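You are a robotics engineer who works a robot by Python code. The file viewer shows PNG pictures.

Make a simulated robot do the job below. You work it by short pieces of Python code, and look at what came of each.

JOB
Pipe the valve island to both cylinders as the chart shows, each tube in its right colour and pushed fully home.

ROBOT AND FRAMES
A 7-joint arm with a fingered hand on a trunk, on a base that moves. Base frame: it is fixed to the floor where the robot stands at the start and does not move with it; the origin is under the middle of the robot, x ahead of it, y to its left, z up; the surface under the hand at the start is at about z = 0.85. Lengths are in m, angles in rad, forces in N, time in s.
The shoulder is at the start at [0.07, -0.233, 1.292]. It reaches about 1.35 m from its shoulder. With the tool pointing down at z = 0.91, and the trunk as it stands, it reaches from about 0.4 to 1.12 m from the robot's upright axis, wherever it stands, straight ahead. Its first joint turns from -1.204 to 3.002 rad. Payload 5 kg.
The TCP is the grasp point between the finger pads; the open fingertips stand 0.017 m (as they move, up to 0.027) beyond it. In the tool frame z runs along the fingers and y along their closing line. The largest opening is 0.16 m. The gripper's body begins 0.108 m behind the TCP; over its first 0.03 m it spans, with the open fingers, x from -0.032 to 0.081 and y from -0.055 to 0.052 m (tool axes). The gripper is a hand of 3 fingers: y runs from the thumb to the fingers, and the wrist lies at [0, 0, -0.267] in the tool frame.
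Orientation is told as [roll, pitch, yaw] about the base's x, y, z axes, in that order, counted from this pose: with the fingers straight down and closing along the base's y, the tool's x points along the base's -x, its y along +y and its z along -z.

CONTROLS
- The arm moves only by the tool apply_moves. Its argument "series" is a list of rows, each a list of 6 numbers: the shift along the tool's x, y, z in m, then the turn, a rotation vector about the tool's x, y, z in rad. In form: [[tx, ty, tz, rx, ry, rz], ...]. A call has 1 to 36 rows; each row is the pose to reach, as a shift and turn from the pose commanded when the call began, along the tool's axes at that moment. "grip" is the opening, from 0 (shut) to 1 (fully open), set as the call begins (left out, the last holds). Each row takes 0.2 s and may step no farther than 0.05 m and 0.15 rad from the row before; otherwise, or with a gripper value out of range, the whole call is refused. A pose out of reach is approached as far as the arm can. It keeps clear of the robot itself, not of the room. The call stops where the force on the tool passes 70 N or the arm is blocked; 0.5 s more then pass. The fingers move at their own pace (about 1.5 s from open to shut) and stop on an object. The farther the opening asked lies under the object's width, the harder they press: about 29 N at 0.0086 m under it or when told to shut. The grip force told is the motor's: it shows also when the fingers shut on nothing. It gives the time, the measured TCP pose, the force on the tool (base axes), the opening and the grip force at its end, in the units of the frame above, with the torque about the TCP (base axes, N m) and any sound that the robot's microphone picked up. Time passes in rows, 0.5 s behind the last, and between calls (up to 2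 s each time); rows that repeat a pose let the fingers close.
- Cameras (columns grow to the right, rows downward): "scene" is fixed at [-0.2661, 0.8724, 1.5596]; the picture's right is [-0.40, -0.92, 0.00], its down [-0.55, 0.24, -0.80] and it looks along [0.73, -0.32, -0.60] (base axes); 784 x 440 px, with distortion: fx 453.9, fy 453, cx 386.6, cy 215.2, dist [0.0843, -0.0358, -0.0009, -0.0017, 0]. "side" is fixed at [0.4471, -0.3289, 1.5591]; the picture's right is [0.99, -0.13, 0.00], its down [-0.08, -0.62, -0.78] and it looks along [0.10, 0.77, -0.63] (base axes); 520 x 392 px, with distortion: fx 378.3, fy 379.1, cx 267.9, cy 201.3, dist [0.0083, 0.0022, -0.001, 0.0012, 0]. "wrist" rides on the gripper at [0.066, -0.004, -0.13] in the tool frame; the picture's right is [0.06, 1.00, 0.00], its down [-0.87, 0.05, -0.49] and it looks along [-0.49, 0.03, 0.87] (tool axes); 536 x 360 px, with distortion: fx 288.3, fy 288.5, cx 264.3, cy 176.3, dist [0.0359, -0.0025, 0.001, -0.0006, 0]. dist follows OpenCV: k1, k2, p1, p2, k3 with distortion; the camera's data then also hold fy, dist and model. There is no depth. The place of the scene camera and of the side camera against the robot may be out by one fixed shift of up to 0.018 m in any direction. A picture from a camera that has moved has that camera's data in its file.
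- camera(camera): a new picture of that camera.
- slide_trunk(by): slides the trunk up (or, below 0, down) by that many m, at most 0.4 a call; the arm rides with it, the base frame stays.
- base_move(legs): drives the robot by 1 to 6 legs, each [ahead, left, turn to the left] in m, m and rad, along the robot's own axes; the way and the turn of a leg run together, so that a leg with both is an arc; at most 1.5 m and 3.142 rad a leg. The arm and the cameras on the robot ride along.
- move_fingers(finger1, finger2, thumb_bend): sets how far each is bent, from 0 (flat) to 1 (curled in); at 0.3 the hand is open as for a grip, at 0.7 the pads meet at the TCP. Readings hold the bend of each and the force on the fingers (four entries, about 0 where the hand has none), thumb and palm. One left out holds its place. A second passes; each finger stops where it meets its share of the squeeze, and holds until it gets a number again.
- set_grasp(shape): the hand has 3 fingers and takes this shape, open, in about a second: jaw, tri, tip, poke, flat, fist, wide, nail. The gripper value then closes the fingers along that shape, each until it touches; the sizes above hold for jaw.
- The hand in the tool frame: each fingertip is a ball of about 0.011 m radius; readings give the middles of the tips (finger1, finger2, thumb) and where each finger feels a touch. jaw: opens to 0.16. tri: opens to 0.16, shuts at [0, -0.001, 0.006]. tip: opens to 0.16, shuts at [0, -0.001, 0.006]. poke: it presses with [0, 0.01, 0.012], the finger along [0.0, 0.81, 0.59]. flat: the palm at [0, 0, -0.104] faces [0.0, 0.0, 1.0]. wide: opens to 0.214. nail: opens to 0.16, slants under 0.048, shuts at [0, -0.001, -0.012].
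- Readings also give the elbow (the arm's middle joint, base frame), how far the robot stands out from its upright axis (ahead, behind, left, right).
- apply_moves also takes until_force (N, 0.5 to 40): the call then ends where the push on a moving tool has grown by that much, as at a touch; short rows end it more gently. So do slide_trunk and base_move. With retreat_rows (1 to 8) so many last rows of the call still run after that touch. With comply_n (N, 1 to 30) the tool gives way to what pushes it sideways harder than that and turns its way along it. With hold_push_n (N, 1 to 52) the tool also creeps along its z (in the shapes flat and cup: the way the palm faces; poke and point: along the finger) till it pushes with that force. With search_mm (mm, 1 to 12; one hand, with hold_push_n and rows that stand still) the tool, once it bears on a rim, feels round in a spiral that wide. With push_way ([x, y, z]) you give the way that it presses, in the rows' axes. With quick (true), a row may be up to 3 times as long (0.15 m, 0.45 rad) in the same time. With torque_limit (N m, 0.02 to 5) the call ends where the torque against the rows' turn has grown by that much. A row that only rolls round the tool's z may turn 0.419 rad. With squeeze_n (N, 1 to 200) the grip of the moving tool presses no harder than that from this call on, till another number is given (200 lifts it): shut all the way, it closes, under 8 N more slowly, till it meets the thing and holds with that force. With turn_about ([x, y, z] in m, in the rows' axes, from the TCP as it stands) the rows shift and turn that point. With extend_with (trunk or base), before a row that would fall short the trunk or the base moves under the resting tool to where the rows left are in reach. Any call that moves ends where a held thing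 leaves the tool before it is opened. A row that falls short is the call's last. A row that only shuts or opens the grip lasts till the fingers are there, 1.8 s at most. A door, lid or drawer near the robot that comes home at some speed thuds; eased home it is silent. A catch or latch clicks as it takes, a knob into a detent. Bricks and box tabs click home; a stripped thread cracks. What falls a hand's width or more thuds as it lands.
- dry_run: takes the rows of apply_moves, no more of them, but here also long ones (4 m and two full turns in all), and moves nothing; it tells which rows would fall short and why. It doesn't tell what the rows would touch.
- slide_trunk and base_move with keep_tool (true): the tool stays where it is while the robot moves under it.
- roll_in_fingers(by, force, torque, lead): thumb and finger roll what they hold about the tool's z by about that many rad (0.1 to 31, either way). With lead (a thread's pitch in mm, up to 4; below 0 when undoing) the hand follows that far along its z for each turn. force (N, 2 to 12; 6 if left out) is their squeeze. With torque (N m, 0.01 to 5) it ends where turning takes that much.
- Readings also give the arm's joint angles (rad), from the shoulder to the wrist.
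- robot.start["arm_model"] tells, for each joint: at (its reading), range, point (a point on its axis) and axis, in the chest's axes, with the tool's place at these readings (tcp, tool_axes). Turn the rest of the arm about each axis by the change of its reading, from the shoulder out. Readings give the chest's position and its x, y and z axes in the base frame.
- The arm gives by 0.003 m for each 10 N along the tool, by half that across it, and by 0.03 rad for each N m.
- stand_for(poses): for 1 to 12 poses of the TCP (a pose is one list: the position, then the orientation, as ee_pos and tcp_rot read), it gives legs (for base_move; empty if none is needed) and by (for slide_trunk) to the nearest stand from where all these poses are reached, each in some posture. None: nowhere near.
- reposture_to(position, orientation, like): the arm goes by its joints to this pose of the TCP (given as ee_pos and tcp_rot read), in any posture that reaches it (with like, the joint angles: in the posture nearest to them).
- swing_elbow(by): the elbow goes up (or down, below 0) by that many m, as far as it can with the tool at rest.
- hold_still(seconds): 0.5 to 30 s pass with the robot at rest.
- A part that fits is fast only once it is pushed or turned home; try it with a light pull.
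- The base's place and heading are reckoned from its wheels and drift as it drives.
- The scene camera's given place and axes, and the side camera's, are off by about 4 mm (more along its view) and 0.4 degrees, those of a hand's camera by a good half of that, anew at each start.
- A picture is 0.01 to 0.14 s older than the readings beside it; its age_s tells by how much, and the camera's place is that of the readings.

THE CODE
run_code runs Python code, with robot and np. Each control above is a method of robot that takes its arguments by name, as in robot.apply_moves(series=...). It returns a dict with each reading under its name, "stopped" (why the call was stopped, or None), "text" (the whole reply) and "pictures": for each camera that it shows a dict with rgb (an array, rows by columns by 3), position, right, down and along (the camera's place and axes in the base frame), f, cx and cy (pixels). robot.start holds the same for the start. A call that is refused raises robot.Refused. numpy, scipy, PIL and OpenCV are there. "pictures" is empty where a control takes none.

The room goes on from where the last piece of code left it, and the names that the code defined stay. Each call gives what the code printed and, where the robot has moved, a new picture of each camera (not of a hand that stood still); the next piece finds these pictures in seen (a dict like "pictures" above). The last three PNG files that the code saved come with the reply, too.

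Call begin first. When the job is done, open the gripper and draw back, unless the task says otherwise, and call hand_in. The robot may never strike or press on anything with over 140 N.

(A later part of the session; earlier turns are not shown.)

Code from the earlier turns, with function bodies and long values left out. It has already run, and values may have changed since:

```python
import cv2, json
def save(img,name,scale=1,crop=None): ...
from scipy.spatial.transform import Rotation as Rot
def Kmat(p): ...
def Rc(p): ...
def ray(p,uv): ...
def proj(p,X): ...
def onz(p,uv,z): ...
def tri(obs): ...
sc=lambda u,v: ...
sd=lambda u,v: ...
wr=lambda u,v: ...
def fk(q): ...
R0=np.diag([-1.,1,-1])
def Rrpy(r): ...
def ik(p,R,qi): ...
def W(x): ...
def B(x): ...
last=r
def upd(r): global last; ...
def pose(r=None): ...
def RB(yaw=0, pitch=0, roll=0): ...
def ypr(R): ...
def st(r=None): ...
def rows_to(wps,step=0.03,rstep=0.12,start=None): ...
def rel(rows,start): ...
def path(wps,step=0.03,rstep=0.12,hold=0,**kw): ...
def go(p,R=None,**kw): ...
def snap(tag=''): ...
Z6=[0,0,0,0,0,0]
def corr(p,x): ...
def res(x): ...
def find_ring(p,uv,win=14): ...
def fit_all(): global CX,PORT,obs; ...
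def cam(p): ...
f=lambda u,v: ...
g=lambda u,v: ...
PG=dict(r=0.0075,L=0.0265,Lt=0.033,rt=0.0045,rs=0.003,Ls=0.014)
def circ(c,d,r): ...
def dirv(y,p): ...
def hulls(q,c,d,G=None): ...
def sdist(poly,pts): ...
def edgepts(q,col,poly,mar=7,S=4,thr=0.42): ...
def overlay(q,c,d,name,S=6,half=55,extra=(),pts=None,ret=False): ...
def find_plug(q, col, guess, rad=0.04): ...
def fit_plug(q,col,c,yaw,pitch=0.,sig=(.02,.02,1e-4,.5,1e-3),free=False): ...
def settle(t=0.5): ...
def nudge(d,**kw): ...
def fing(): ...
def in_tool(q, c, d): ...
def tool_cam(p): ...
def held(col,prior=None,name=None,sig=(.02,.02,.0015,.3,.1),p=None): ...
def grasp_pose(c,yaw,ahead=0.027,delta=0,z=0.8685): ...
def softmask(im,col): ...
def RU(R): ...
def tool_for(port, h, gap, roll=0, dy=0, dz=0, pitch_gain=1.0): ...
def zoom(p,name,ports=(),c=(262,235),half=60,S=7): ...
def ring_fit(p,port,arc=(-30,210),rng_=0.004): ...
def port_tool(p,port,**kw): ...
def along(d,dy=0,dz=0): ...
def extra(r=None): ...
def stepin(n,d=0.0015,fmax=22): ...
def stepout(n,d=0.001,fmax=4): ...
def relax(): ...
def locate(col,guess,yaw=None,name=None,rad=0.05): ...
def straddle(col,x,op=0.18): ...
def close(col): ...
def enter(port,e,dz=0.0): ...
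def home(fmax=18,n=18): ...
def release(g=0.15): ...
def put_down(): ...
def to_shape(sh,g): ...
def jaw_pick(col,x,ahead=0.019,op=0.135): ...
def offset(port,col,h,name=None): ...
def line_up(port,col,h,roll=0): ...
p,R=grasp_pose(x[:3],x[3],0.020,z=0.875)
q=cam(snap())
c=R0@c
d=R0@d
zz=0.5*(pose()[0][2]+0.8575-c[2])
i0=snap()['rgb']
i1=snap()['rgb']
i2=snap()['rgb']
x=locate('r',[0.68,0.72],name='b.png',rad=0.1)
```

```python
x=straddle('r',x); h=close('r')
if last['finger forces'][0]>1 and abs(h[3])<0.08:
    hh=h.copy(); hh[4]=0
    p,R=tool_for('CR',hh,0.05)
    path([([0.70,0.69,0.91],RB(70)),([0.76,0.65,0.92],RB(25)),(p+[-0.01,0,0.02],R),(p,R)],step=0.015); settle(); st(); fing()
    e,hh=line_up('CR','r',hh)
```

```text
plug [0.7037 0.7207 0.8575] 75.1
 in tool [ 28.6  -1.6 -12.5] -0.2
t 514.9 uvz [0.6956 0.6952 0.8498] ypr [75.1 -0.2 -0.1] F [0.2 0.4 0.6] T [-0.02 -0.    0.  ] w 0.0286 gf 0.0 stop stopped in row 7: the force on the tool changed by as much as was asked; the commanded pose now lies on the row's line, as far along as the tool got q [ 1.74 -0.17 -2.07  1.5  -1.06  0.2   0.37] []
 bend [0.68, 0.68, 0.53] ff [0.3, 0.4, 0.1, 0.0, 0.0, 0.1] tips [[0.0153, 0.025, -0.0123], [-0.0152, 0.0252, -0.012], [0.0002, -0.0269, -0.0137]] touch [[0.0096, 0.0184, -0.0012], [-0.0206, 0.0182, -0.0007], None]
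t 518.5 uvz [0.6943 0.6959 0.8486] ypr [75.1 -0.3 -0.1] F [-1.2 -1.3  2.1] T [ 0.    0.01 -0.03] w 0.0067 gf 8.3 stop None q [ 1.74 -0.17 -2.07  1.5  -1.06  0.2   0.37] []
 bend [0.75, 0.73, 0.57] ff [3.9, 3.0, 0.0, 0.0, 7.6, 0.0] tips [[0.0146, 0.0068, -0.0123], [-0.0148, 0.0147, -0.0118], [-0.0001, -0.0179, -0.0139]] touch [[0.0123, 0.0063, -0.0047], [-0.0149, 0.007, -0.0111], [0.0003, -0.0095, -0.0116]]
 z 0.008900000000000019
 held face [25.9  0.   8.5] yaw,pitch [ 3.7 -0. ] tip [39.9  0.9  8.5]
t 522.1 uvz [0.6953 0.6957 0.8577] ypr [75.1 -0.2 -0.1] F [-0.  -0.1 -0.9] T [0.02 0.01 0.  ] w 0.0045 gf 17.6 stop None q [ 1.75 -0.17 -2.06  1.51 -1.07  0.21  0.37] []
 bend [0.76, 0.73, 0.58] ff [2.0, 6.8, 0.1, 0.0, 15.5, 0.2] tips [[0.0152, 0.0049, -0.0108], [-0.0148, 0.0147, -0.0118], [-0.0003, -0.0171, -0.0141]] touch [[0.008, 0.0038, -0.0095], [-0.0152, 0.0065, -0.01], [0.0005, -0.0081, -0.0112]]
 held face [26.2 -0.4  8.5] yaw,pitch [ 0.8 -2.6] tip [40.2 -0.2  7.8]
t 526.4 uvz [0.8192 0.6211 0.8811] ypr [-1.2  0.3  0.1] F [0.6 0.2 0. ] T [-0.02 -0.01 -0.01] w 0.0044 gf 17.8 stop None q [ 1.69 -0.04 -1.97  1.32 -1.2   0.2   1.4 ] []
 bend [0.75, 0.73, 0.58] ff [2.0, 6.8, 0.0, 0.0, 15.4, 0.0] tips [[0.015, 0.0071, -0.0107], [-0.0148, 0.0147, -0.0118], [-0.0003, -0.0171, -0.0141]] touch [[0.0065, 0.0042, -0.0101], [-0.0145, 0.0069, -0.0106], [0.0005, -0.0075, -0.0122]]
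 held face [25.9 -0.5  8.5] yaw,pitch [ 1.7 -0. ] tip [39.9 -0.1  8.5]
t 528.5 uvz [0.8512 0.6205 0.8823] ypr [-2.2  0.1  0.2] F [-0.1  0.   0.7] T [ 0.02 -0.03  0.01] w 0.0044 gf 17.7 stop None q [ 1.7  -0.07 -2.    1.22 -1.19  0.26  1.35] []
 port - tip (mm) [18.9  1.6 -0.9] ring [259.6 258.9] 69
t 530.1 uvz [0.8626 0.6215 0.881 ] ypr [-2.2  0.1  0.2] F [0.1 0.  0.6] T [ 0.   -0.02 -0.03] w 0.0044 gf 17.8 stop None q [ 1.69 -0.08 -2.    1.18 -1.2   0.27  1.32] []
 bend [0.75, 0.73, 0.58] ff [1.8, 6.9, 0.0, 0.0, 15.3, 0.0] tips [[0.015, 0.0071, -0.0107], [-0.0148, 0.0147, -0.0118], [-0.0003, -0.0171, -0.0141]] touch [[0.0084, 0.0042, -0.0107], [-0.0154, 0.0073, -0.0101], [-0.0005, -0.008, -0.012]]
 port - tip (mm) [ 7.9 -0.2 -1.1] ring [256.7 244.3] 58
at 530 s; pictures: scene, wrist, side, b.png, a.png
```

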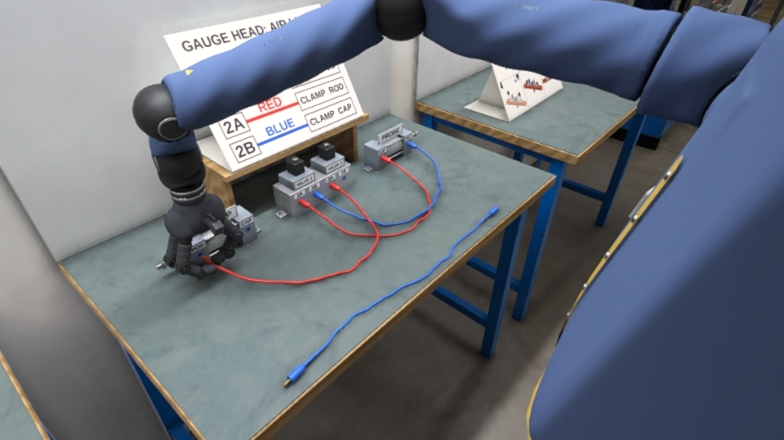

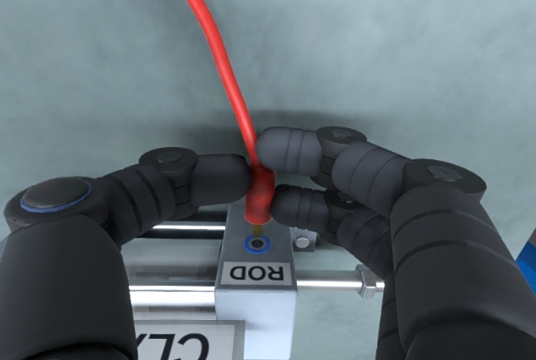

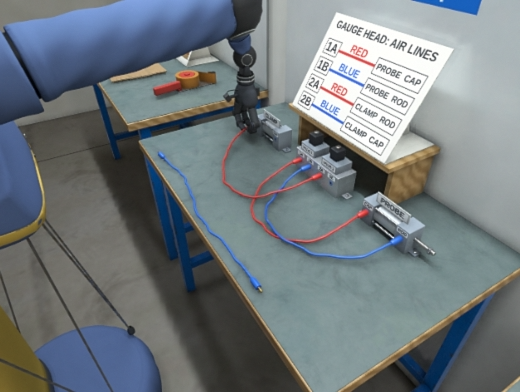

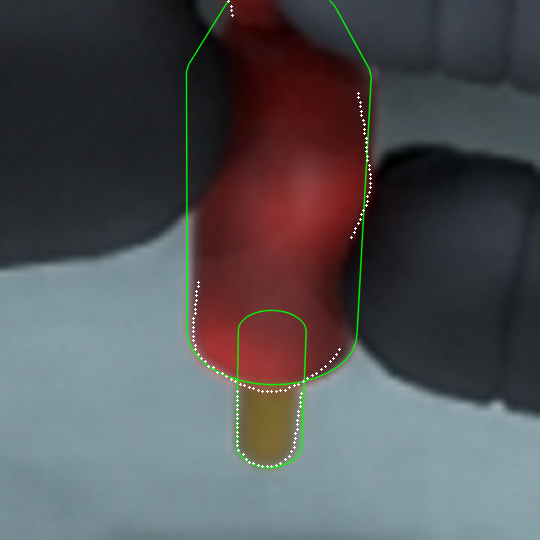

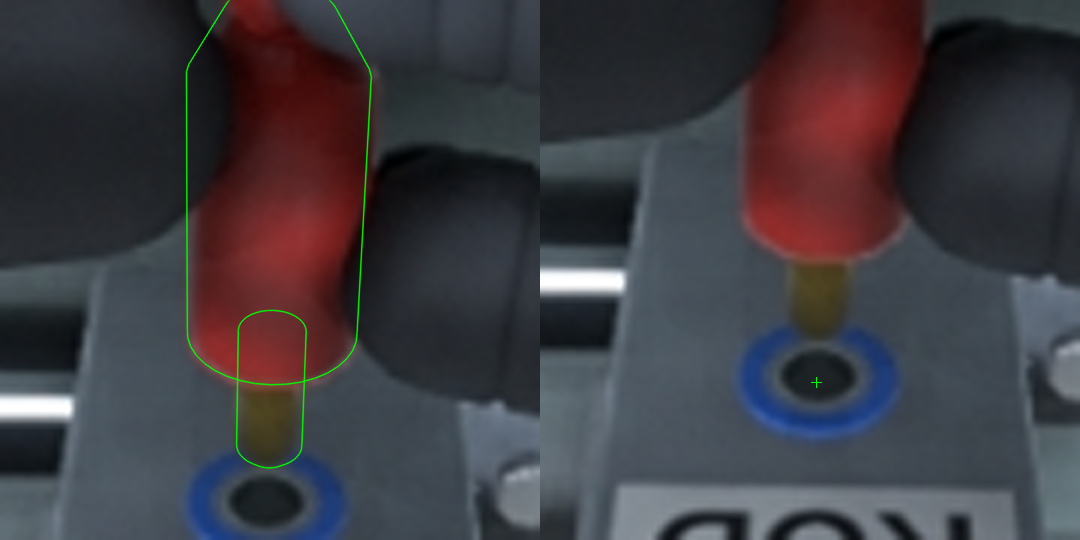

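```python
def yaw_about_tip(deg,h):
    tip=R0@(h[:3]+dirv(*h[3:])*PG['Ls']); rv=pose()[1].T@np.array([0,0,np.radians(deg)])
    sh=tip-Rot.from_rotvec(rv).apply(tip)
    upd(robot.apply_moves(series=[list(map(float,np.r_[sh,rv]))]*2))
yaw_about_tip(1.5,hh); settle(); st(); e,hh=offset('CR','r',hh); enter('CR',e,-0.0003);
```

```text
t 531.0 uvz [0.8643 0.6226 0.8809] ypr [-0.7  0.1  0.2] F [-0.4  0.6  0.9] T [ 0.02 -0.01 -0.04] w 0.0044 gf 18.1 stop None q [ 1.69 -0.08 -2.01  1.18 -1.19  0.27  1.3 ] []
 port - tip (mm) [ 7.2 -0.7  0.1] ring [255.6 244.9] 58
t 534.6 uvz [0.8743 0.6221 0.8814] ypr [-0.7  0.1  0.2] F [-3.4  0.2  0.1] T [-0.01 -0.04 -0.02] w 0.0042 gf 18.3 stop None q [ 1.69 -0.09 -2.02  1.14 -1.19  0.29  1.27] []
 depth about 2.8 mm
at 535 s; pictures: scene, wrist, side, a.png
```

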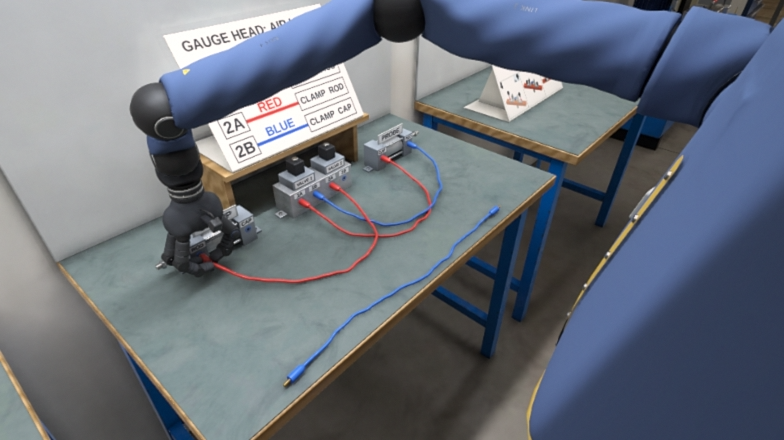

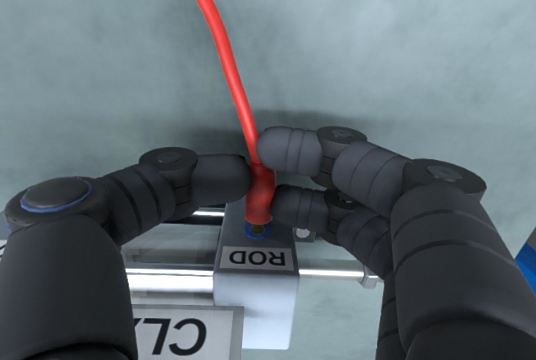

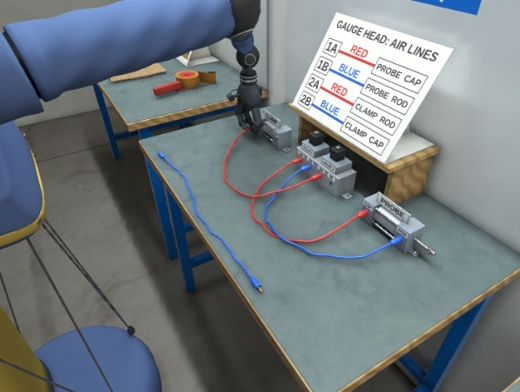

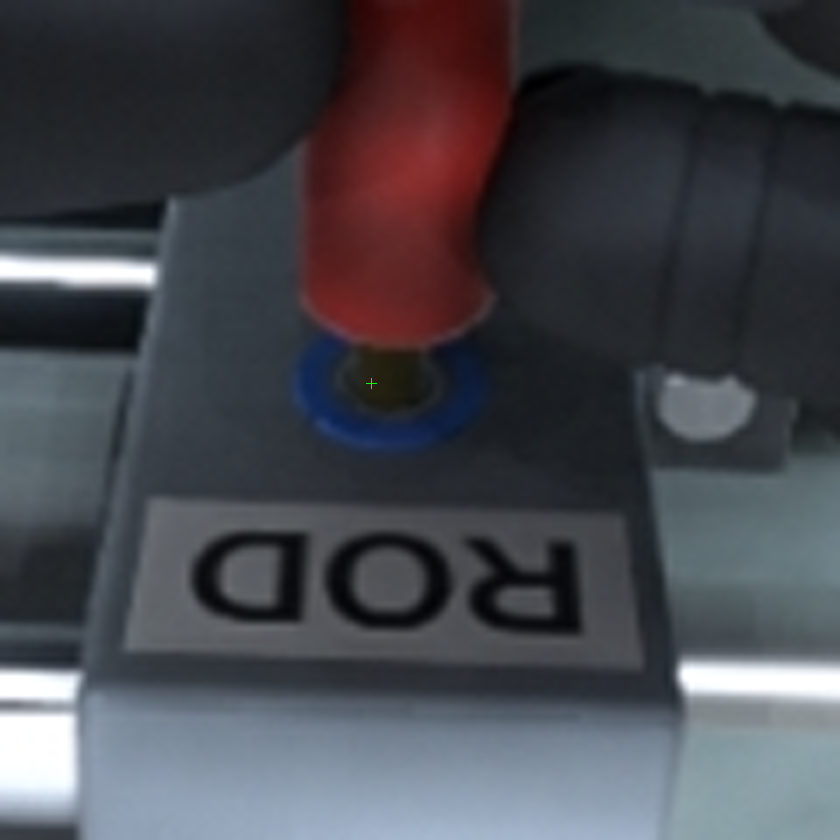

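```python
ok=home(); print(ok)
```

```text
[0.8744 0.6204 0.8815] [-2.8 -0.   1. ] [2.8, 7.0, 0.1, 0.0, 16.2, 0.1] 
[0.8758 0.6208 0.8799] [-3.2  0.9  0.6] [2.8, 7.9, 0.1, 0.0, 16.0, 0.0] 
[0.8771 0.622  0.8801] [-5.1  0.3  0.7] [3.1, 7.0, 0.0, 0.0, 16.1, 0.0] 
[0.8776 0.6219 0.8799] [-7.   0.1  0.9] [3.2, 7.5, 0.1, 0.0, 16.2, 0.0] 
[0.879  0.6217 0.8797] [-9.4 -0.9  0.4] [3.8, 6.8, 0.1, 0.0, 16.9, 0.0] 
[0.879  0.6217 0.8814] [-11.1  -0.3   0.5] [4.5, 6.6, 0.1, 0.0, 16.6, 0.0] 
[0.8818 0.6219 0.8807] [-9.1 -0.7  0.9] [4.0, 6.9, 0.1, 0.0, 16.9, 0.1] 
[0.8841 0.6211 0.8804] [-9.9 -0.3  1.2] [4.0, 8.4, 0.0, 0.0, 17.0, 0.0] snap
[0.8845 0.621  0.8807] [-12.   -0.3   0.1] [4.4, 9.1, 0.0, 0.1, 16.8, 0.0] 
[0.8838 0.6211 0.8803] [-17.   -0.7   2.4] [5.7, 10.1, 0.0, 0.0, 18.0, 0.0] 
[0.884  0.6213 0.8805] [-21.2  -1.9   1.3] [6.7, 10.2, 0.0, 0.0, 18.3, 0.0] 
[0.8837 0.6213 0.8804] [-12.3  -2.3   2.6] 
[0.8835 0.6213 0.8804] [-8.4 -2.   1.8] 
[0.8834 0.6212 0.8804] [-3.4 -1.2  1.6] 
[0.8831 0.6209 0.8805] [-0.4  1.2  0.6] 
[0.8834 0.6204 0.879 ] [4.1 2.5 0.4] 
True
at 547 s; pictures: scene, wrist, side, a.png
```

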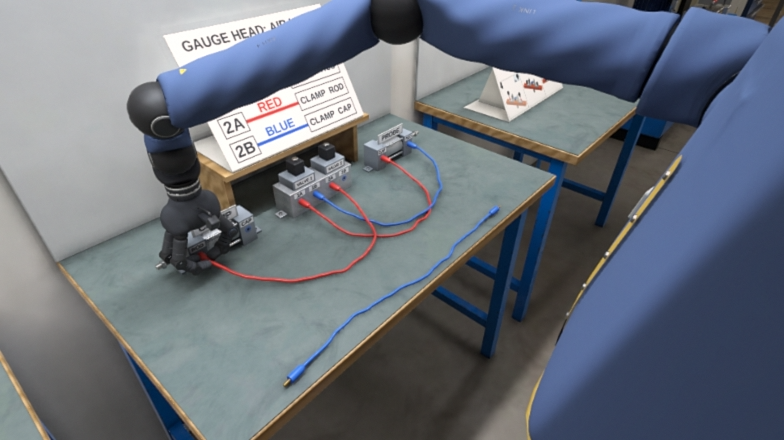

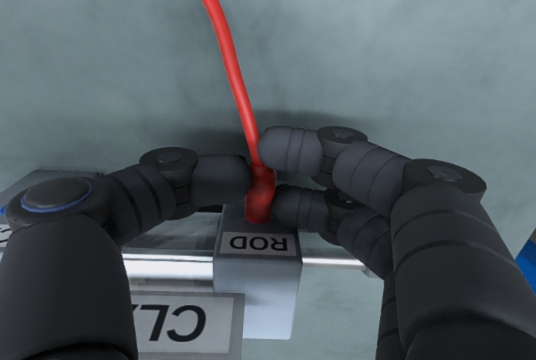

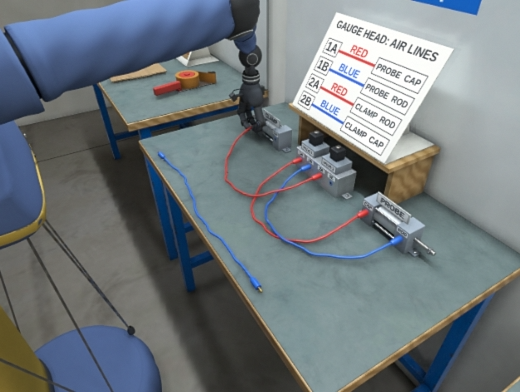

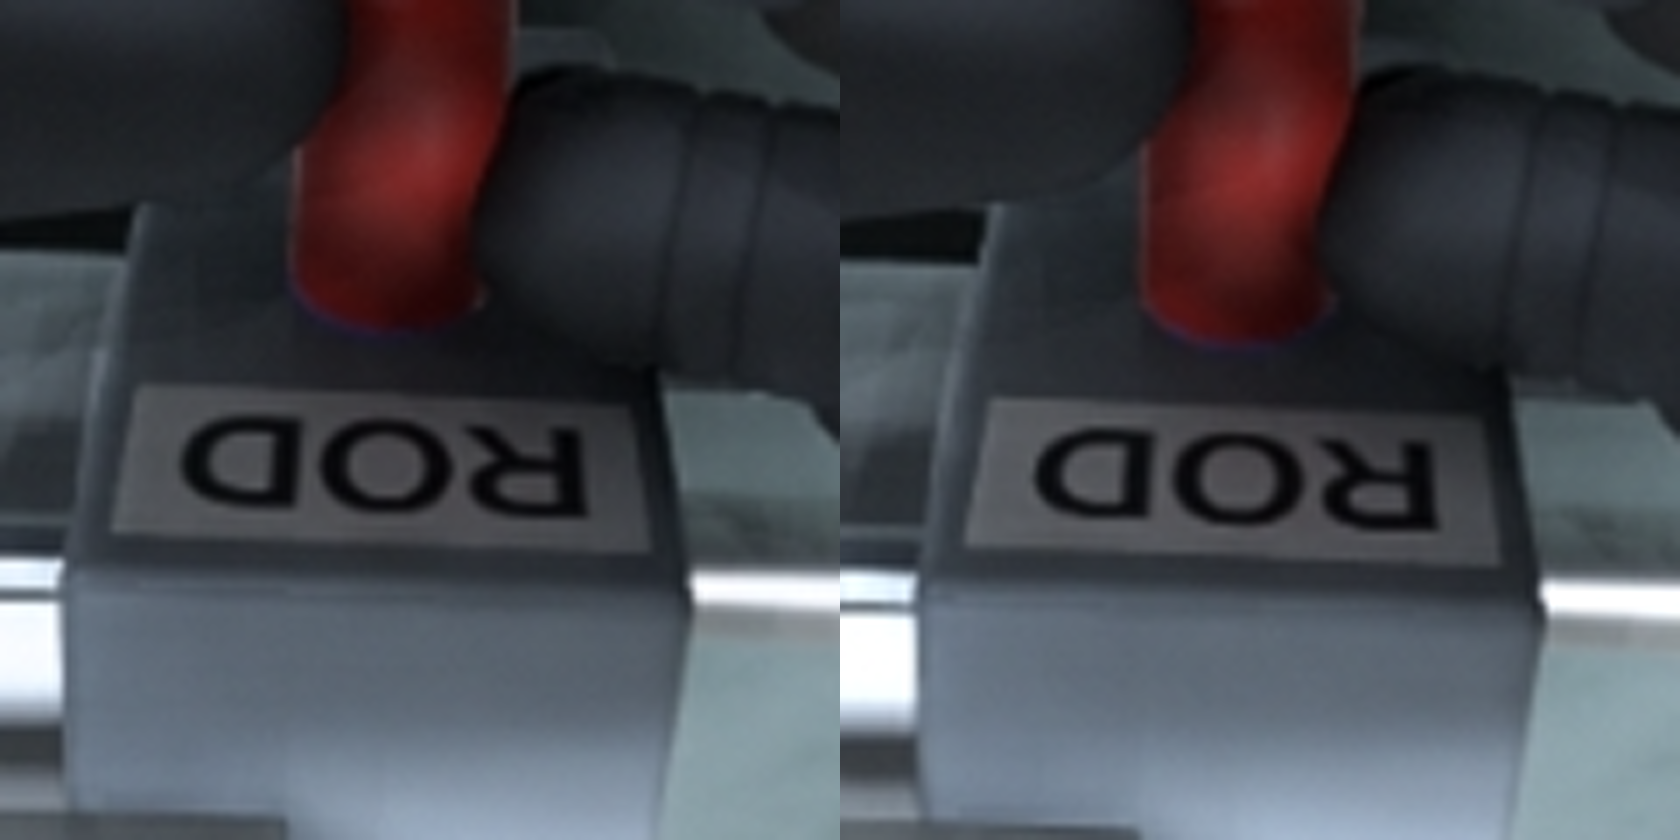

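```python
release()
path([([0.72,0.35,1.0],RB(-20)),([0.58,0.08,0.98],RB(-70)),([0.545,0.03,0.93],RB(-85))],grip=0.16); settle(); st()
x=locate('b',[0.54,-0.01],name='b.png',rad=0.04)
```

```text
t 550.3 uvz [0.884  0.6225 0.8797] ypr [-0.7 -0.   0.3] F [ 0.2  0.5 -0.2] T [-0.02 -0.    0.03] w 0.0246 gf 0.0 stop None q [ 1.68 -0.1  -2.02  1.1  -1.2   0.3   1.25] []
   {'mean force': [-1.06, -0.33, 0.37]}
t 552.7 uvz [0.8696 0.6218 0.9154] ypr [-0.7 -0.   0.3] F [-0.1  0.3  0.3] T [ 0.02 -0.02  0.01] w 0.0242 gf 0.1 stop None q [ 1.73 -0.08 -2.    1.18 -1.22  0.31  1.29] []
t 560.3 uvz [0.5451 0.0297 0.9298] ypr [-84.9  -0.   -0.1] F [ 0.1 -0.4 -0.8] T [-0.    0.02 -0.01] w 0.0252 gf 0.0 stop None q [ 1.98  1.17 -2.18  2.31 -1.3  -0.04  2.57] []
 plug [ 0.5407 -0.0033  0.8575] -90.4
at 560 s; pictures: scene, wrist, side, a.png, b.png
```

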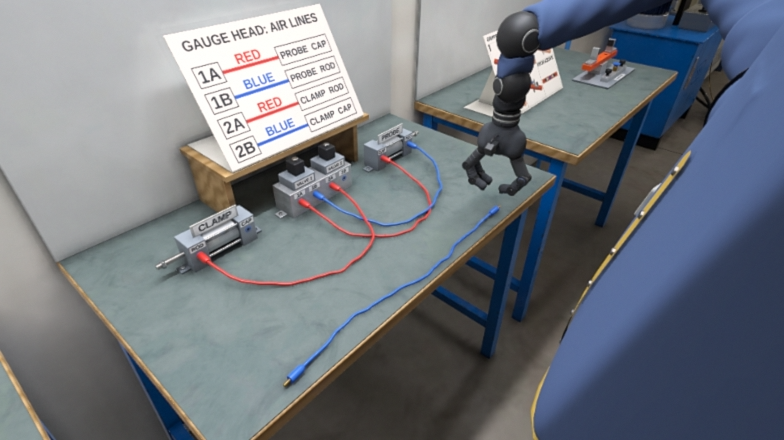

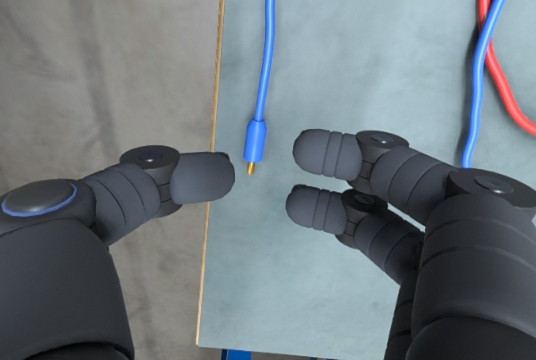

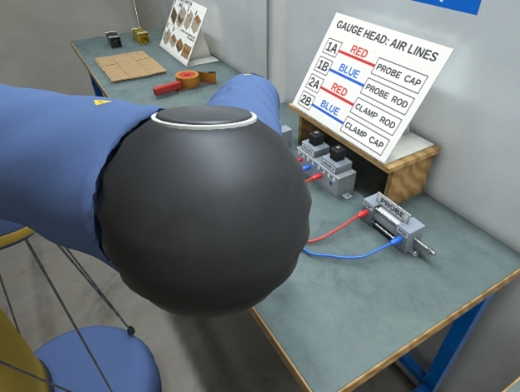

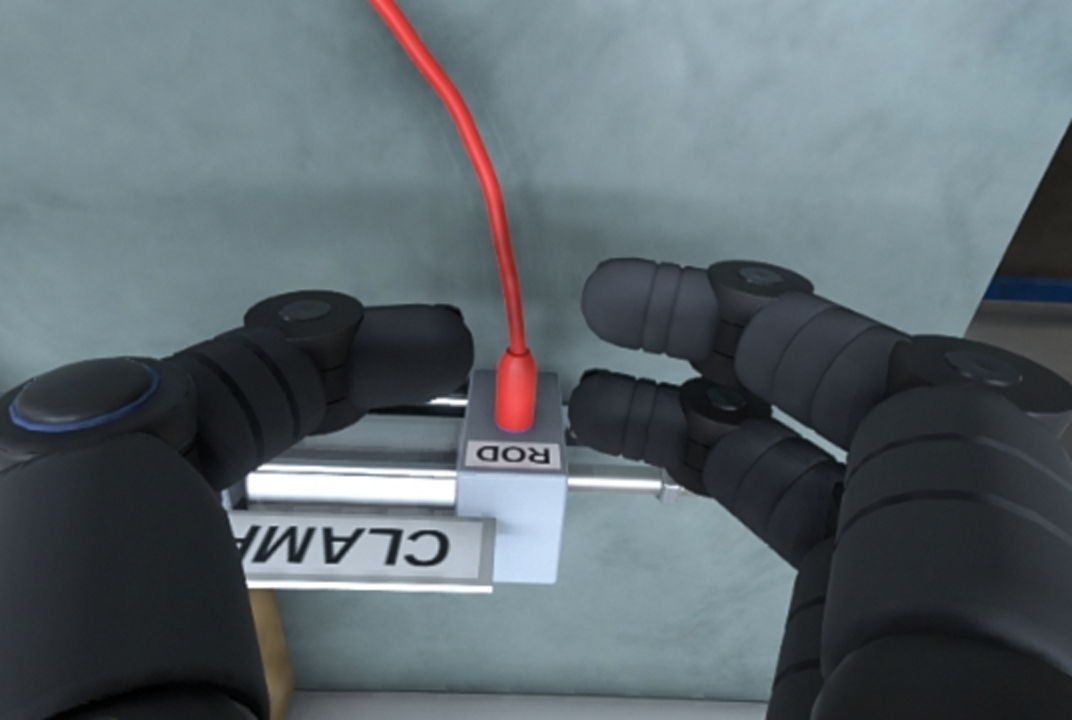

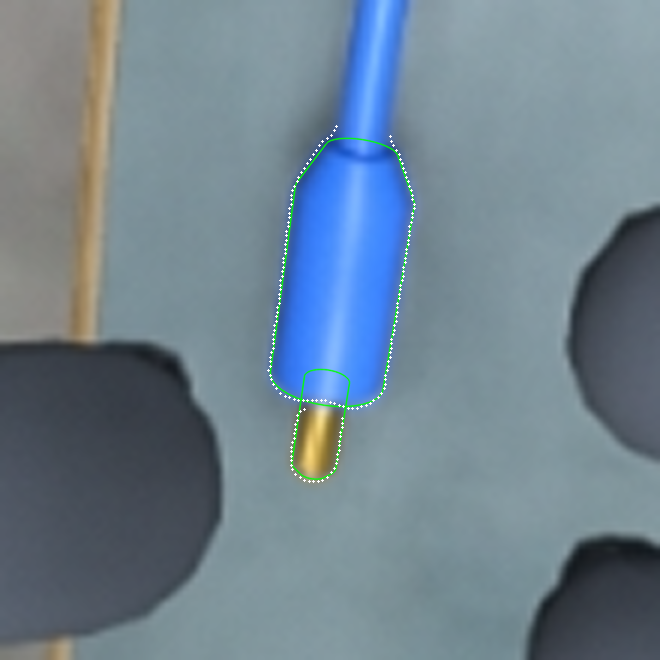

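```python
x=straddle('b',x,op=0.16); h=close('b')
if last['finger forces'][0]>1 and abs(h[3])<0.08:
    path([([0.555,0.01,0.93],RB(-88)),([0.68,0.01,0.97],RB(-68)),([0.79,0.06,0.98],RB(-50))],step=0.015); settle(); st(); fing()
```

```text
plug [ 0.5397 -0.0014  0.8575] -90.5
 in tool [ 30.4  -0.9 -12.9] -0.0
t 567.1 uvz [0.5409 0.0215 0.8493] ypr [-90.5  -0.3  -0.1] F [ 0.6  0.1 -0.2] T [-0.04 -0.01 -0.01] w 0.0254 gf 0.0 stop stopped in row 8: the force on the tool changed by as much as was asked; the commanded pose now lies on the row's line, as far along as the tool got q [ 1.79  1.18 -2.15  2.25 -1.22 -0.17  2.59] []
 bend [0.69, 0.69, 0.54] ff [0.0, 0.0, 0.1, 0.0, 0.1, 0.0] tips [[0.0155, 0.0228, -0.0131], [-0.0147, 0.0236, -0.0119], [0.0008, -0.0246, -0.013]] touch None
t 570.5 uvz [0.5414 0.0222 0.8482] ypr [-90.4  -0.4   0. ] F [-0.7 -0.6  2.9] T [-0.01 -0.   -0.01] w 0.0064 gf 7.9 stop None q [ 1.78  1.18 -2.15  2.25 -1.22 -0.18  2.59] []
 bend [0.75, 0.73, 0.58] ff [2.8, 3.2, 0.0, 0.1, 8.9, 0.0] tips [[0.0156, 0.008, -0.0125], [-0.0146, 0.0151, -0.0118], [0.0008, -0.0177, -0.012]] touch [[0.0113, 0.0043, -0.007], [-0.016, 0.0064, -0.0109], [0.0011, -0.0103, -0.0093]]
 z 0.009300000000000086
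 held face [25.4  0.4  8.5] yaw,pitch [4. 0.] tip [39.4  1.3  8.5]
t 576.3 uvz [0.5407 0.0227 0.8578] ypr [-90.5  -0.4   0. ] F [ 0.6  0.9 -0.5] T [-0.    0.02  0.  ] w 0.0038 gf 17.5 stop None q [ 1.8   1.18 -2.14  2.26 -1.23 -0.16  2.6 ] []
 bend [0.75, 0.73, 0.59] ff [1.9, 8.3, 0.0, 0.1, 16.6, 0.0] tips [[0.0148, 0.0075, -0.0118], [-0.0153, 0.015, -0.012], [0.0002, -0.016, -0.0141]] touch [[0.0082, 0.0041, -0.01], [-0.0152, 0.0072, -0.0109], [0.0005, -0.0073, -0.0106]]
 held face [25.2 -0.1  8.5] yaw,pitch [0.  0.3] tip [39.2 -0.1  8.5]
t 582.1 uvz [0.7905 0.0597 0.9804] ypr [-50.1   0.5  -0.1] F [0.  1.1 0.5] T [ 0.03 -0.03  0.  ] w 0.0035 gf 17.9 stop None q [ 1.96  0.83 -2.13  1.77 -1.26  0.18  1.78] []
 bend [0.75, 0.73, 0.59] ff [1.9, 8.1, 0.1, 0.1, 16.3, 0.0] tips [[0.0157, 0.0075, -0.0108], [-0.0153, 0.015, -0.012], [0.0002, -0.016, -0.0141]] touch [[0.0077, 0.0041, -0.0104], [-0.015, 0.007, -0.0115], [-0.0003, -0.0068, -0.0104]]
at 582 s; pictures: scene, wrist, side, a.png, b.png
```

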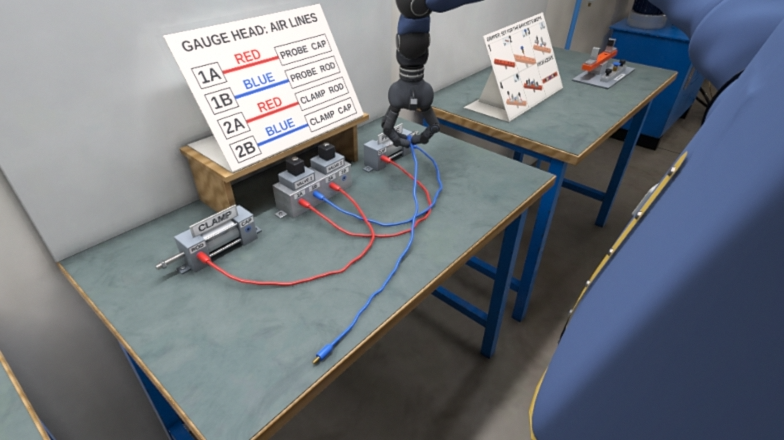

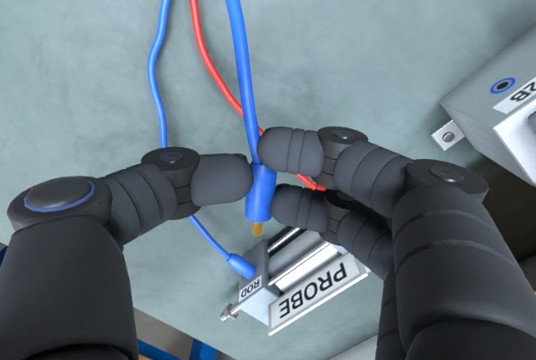

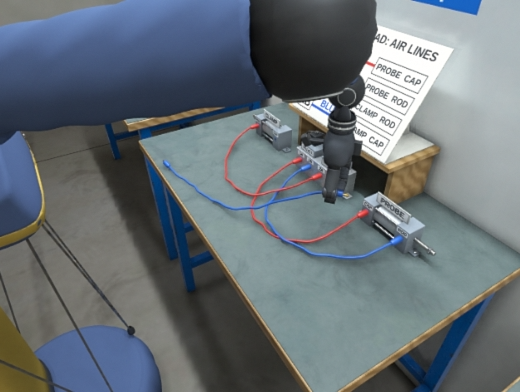

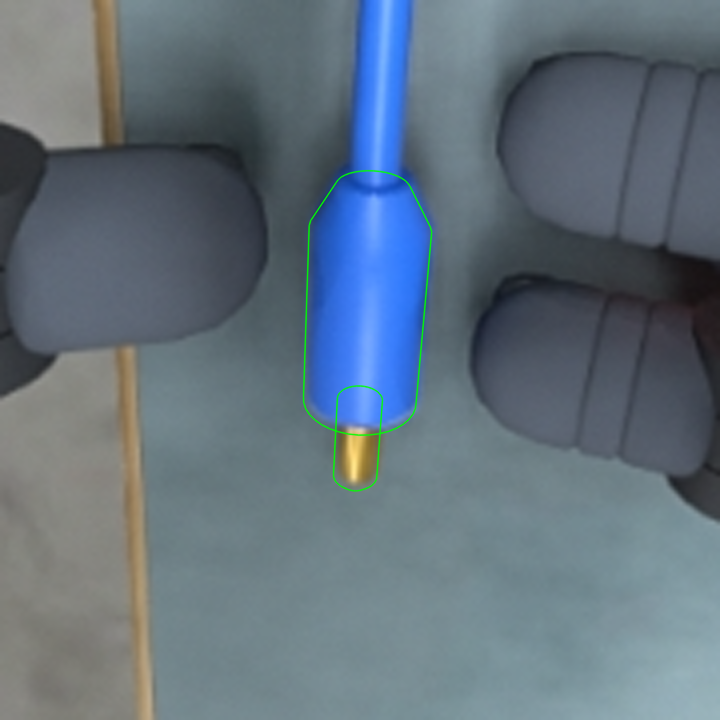

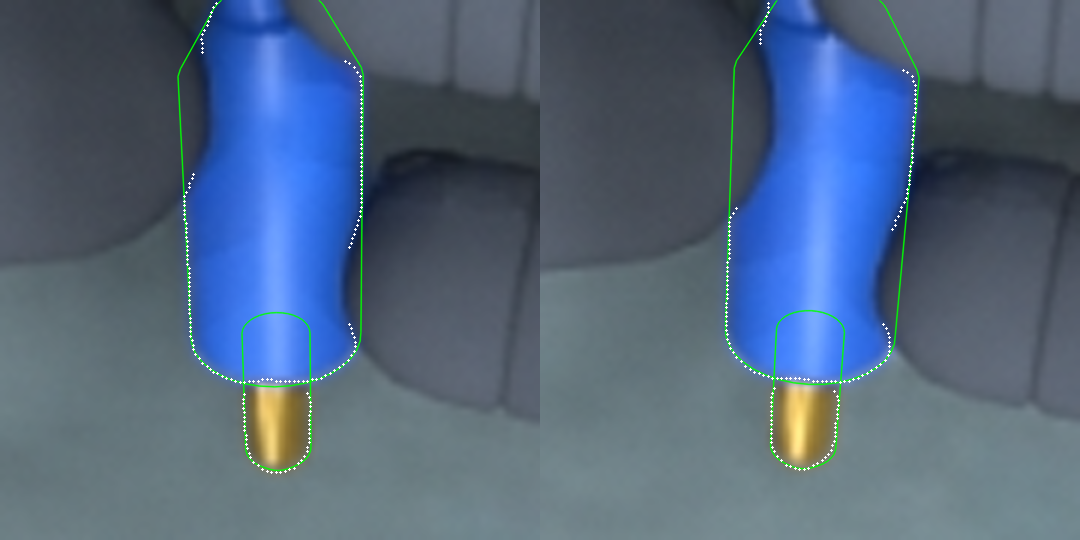

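```python
def free_end():
    p=robot.camera(camera='scene')['pictures']['scene']; im=p['rgb'].astype(float)
    ref=np.array(free_end.px); x0,y0=(ref-25).astype(int); w=im[y0:y0+50,x0:x0+50]
    m=(w[...,2]-w[...,0]>70).astype(np.uint8); m=cv2.erode(m,np.ones((5,5),np.uint8)); ys,xs=np.nonzero(m)
    if not len(xs): return None
    free_end.px=(xs.mean()+x0,ys.mean()+y0); return B(onz(p,free_end.px,0.8575))-[0.012,0,0]
free_end.px=(325,352); f0=free_end(); print(f0)
hh=h.copy(); hh[4]=0; hh,_=held('b',prior=hh,sig=(.02,.02,1e-4,.3,.001))
p,R=tool_for('2B',hh,0.04,roll=20); print(p,ypr(R))
for wp in [([0.81,0.08,0.98],RB(-20)),([0.83,0.12,0.97],RB(-5,0,5)),([0.83,0.16,0.95],RB(0,0,12)),(p+[0,-0.01,0.035],R),(p,R)]:
    path([wp],step=0.01); settle(); f=free_end(); print(f)
    if f is None or f[0]<f0[0]-0.018: print('near edge'); break
st(); fing()
```

```text
[0.54   0.5864 0.8575]
 held face [25.1 -0.3  8.5] yaw,pitch [-0.3  0. ] tip [39.1 -0.4  8.5]
[0.8273 0.1981 0.8825] [-0.1559  0.0996 19.9998]
[0.5371 0.5766 0.8575]
[0.5358 0.5771 0.8575]
[0.5338 0.576  0.8575]
[0.5487 0.582  0.8575]
[0.555  0.5834 0.8575]
t 591.5 uvz [0.8264 0.1971 0.8819] ypr [-0.4 -0.1 20.3] F [ 0.6  0.6 -0.4] T [-0.01 -0.03 -0.01] w 0.0032 gf 18.1 stop None q [ 1.76  0.77 -2.09  1.68 -0.88  0.3   0.95] []
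 bend [0.75, 0.73, 0.59] ff [1.8, 7.9, 0.0, 0.1, 16.0, 0.0] tips [[0.0157, 0.0075, -0.0108], [-0.0153, 0.015, -0.012], [0.0002, -0.016, -0.0141]] touch [[0.0086, 0.0034, -0.0103], [-0.0154, 0.007, -0.0112], [0.0, -0.0062, -0.0109]]
at 592 s; pictures: scene, wrist, side
```

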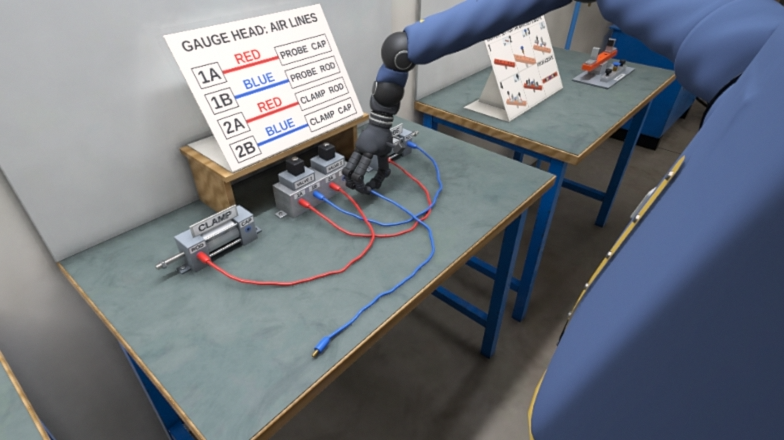

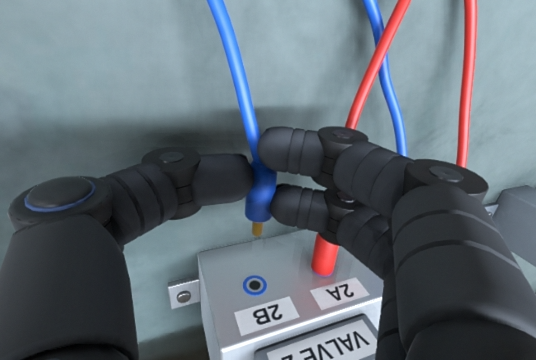

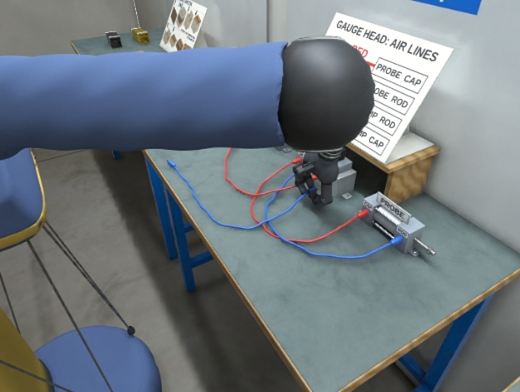

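```python
hh[3]=np.radians(-0.8)
p,R=tool_for('2B',hh,0.018,20); hh[3]=np.radians(-0.3); go(p,R,step=0.008,until_force=6); settle(); st()
e,hh=offset('2B','b',hh)
nudge(along(e[0]-0.008,e[1],e[2]),step=0.004,until_force=4); settle(); st(); fing()
e,hh=offset('2B','b',hh,'b.png')
if abs(e[1])<0.0012 and abs(e[2])<0.0015: enter('2B',e,0.5*e[2])
```

```text
t 593.3 uvz [0.8491 0.1986 0.882 ] ypr [ 0.6  0.4 19.8] F [ 0.1  0.7 -1. ] T [-0.01 -0.02 -0.02] w 0.0032 gf 17.9 stop None q [ 1.76  0.74 -2.1   1.62 -0.88  0.33  0.92] []
 port - tip (mm) [18.2 -0.7  0.1] ring [253.5 258.3] 71
t 595.0 uvz [0.8589 0.1983 0.8823] ypr [ 0.6  0.4 19.8] F [-0.5  0.9 -1. ] T [0.01 0.03 0.  ] w 0.0032 gf 18.2 stop None q [ 1.76  0.73 -2.1   1.6  -0.88  0.34  0.91] []
 bend [0.75, 0.73, 0.59] ff [1.8, 8.1, 0.0, 0.0, 16.0, 0.0] tips [[0.0157, 0.0075, -0.0108], [-0.0153, 0.015, -0.012], [0.0002, -0.016, -0.0141]] touch [[0.008, 0.004, -0.0098], [-0.0147, 0.0072, -0.0112], [-0.0001, -0.0067, -0.0111]]
 port - tip (mm) [ 9.3  0.4 -0.6] ring [255.9 245.7] 61
t 599.3 uvz [0.8714 0.1973 0.882 ] ypr [ 0.6  0.4 19.8] F [-4.1 -0.6 -0.2] T [-0.03 -0.05 -0.05] w 0.0032 gf 17.7 stop None q [ 1.75  0.71 -2.1   1.56 -0.89  0.36  0.9 ] []
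 depth about 3.2 mm
at 599 s; pictures: scene, wrist, side, b.png, a.png
```

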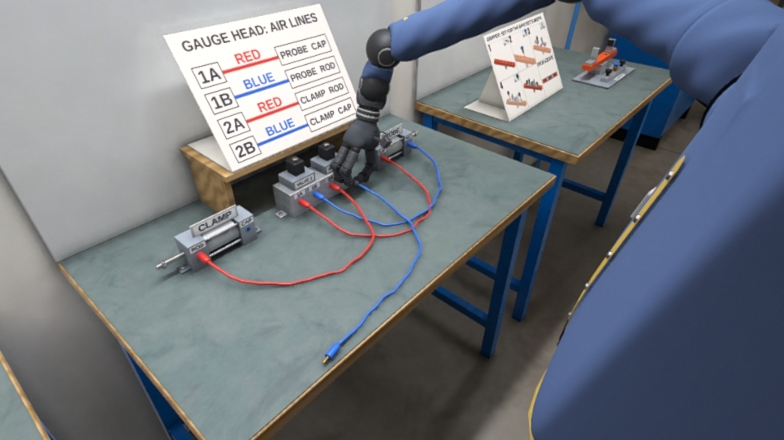

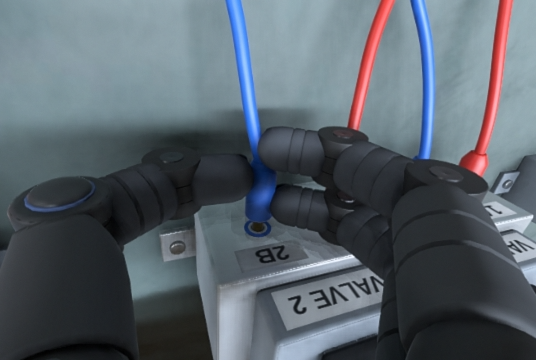

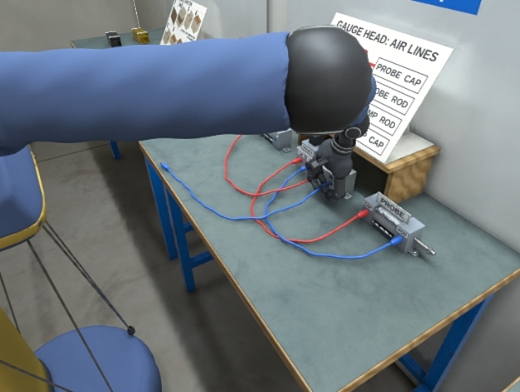

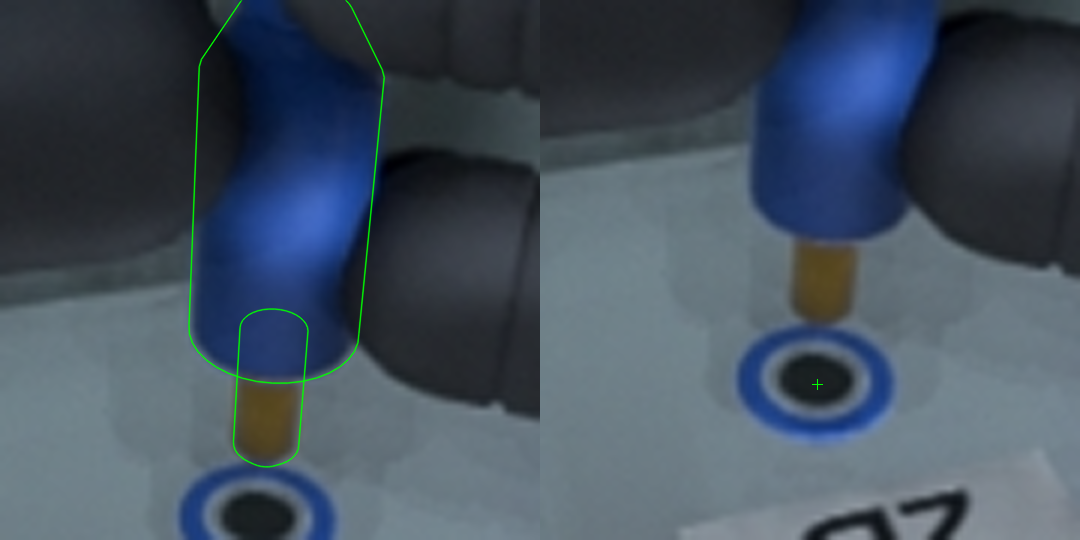

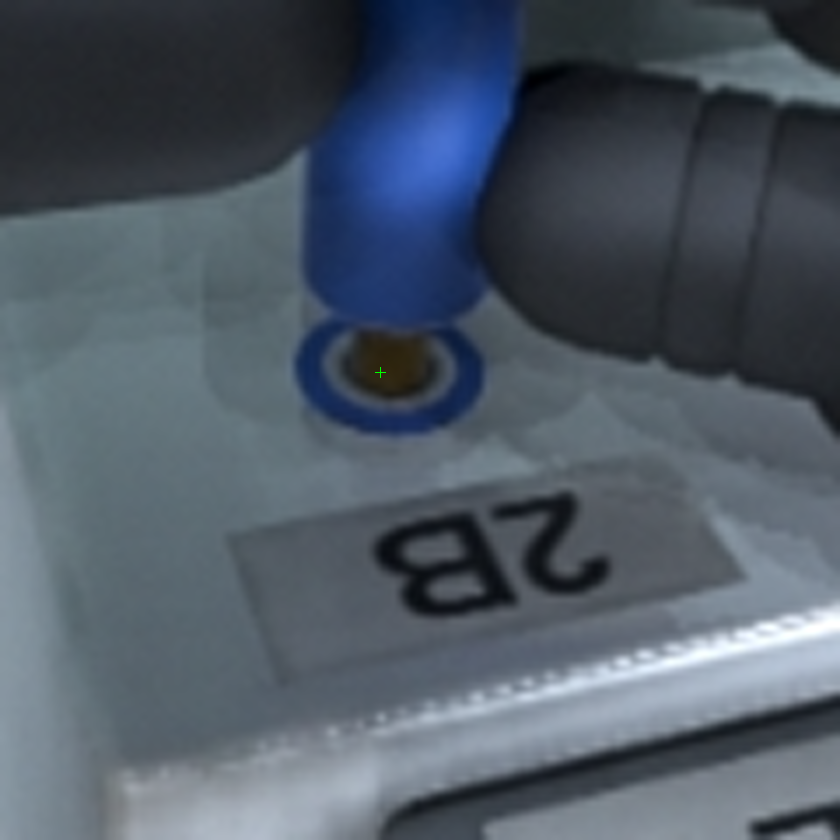

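```python
print(free_end()); ok=home(); print(ok); print(free_end())
```

```text
[0.5298 0.5807 0.8575]
[0.874  0.1973 0.8824] [-3.  -0.3  0.2] [3.2, 7.7, 0.0, 0.1, 17.7, 0.0] 
[0.8753 0.1973 0.8818] [-4.1  0.1  0.3] [4.1, 8.3, 0.0, 0.0, 17.3, 0.0] 
[0.8756 0.1962 0.8819] [-7.2 -0.4  0.2] [4.4, 7.7, 0.1, 0.1, 17.5, 0.1] 
[0.8766 0.1977 0.8819] [-8.8  0.7  0.5] [5.3, 7.9, 0.0, 0.0, 17.2, 0.0] 
[0.877  0.1974 0.8821] [-10.8   0.7   0.2] [5.8, 8.1, 0.0, 0.0, 17.0, 0.0] 
[0.8797 0.1976 0.8813] [-9.4 -0.1  1.2] [5.1, 8.5, 0.0, 0.0, 17.6, 0.1] 
[0.8805 0.199  0.8812] [-11.4  -0.9   1.1] [4.9, 10.5, 0.0, 0.2, 17.7, 0.0] snap
[0.8809 0.1991 0.8812] [-13.   -0.4   0.5] [5.1, 11.8, 0.1, 0.0, 17.7, 0.0] 
[0.8814 0.1973 0.8818] [-15.4   0.7   0.9] [5.3, 14.0, 0.1, 0.0, 17.4, 0.0] 
[0.8817 0.1972 0.8818] [-22.    0.5   2.3] [6.8, 16.3, 0.1, 0.1, 17.4, 0.0] 
[0.8813 0.1976 0.882 ] [-10.2  -0.7   1.2] 
[0.8812 0.1977 0.8821] [-7.6 -1.5  0.7] 
[0.8811 0.1976 0.8822] [-3.4  0.1 -0.2] 
[0.881  0.1975 0.8822] [-2.6  0.6 -0.4] 
[0.8817 0.1976 0.8824] [ 0.2 -1.   1.1] 
[0.8814 0.1978 0.8824] [ 3.5 -0.4 -0.1] 
True
None
at 617 s; pictures: scene, wrist, side, a.png
```

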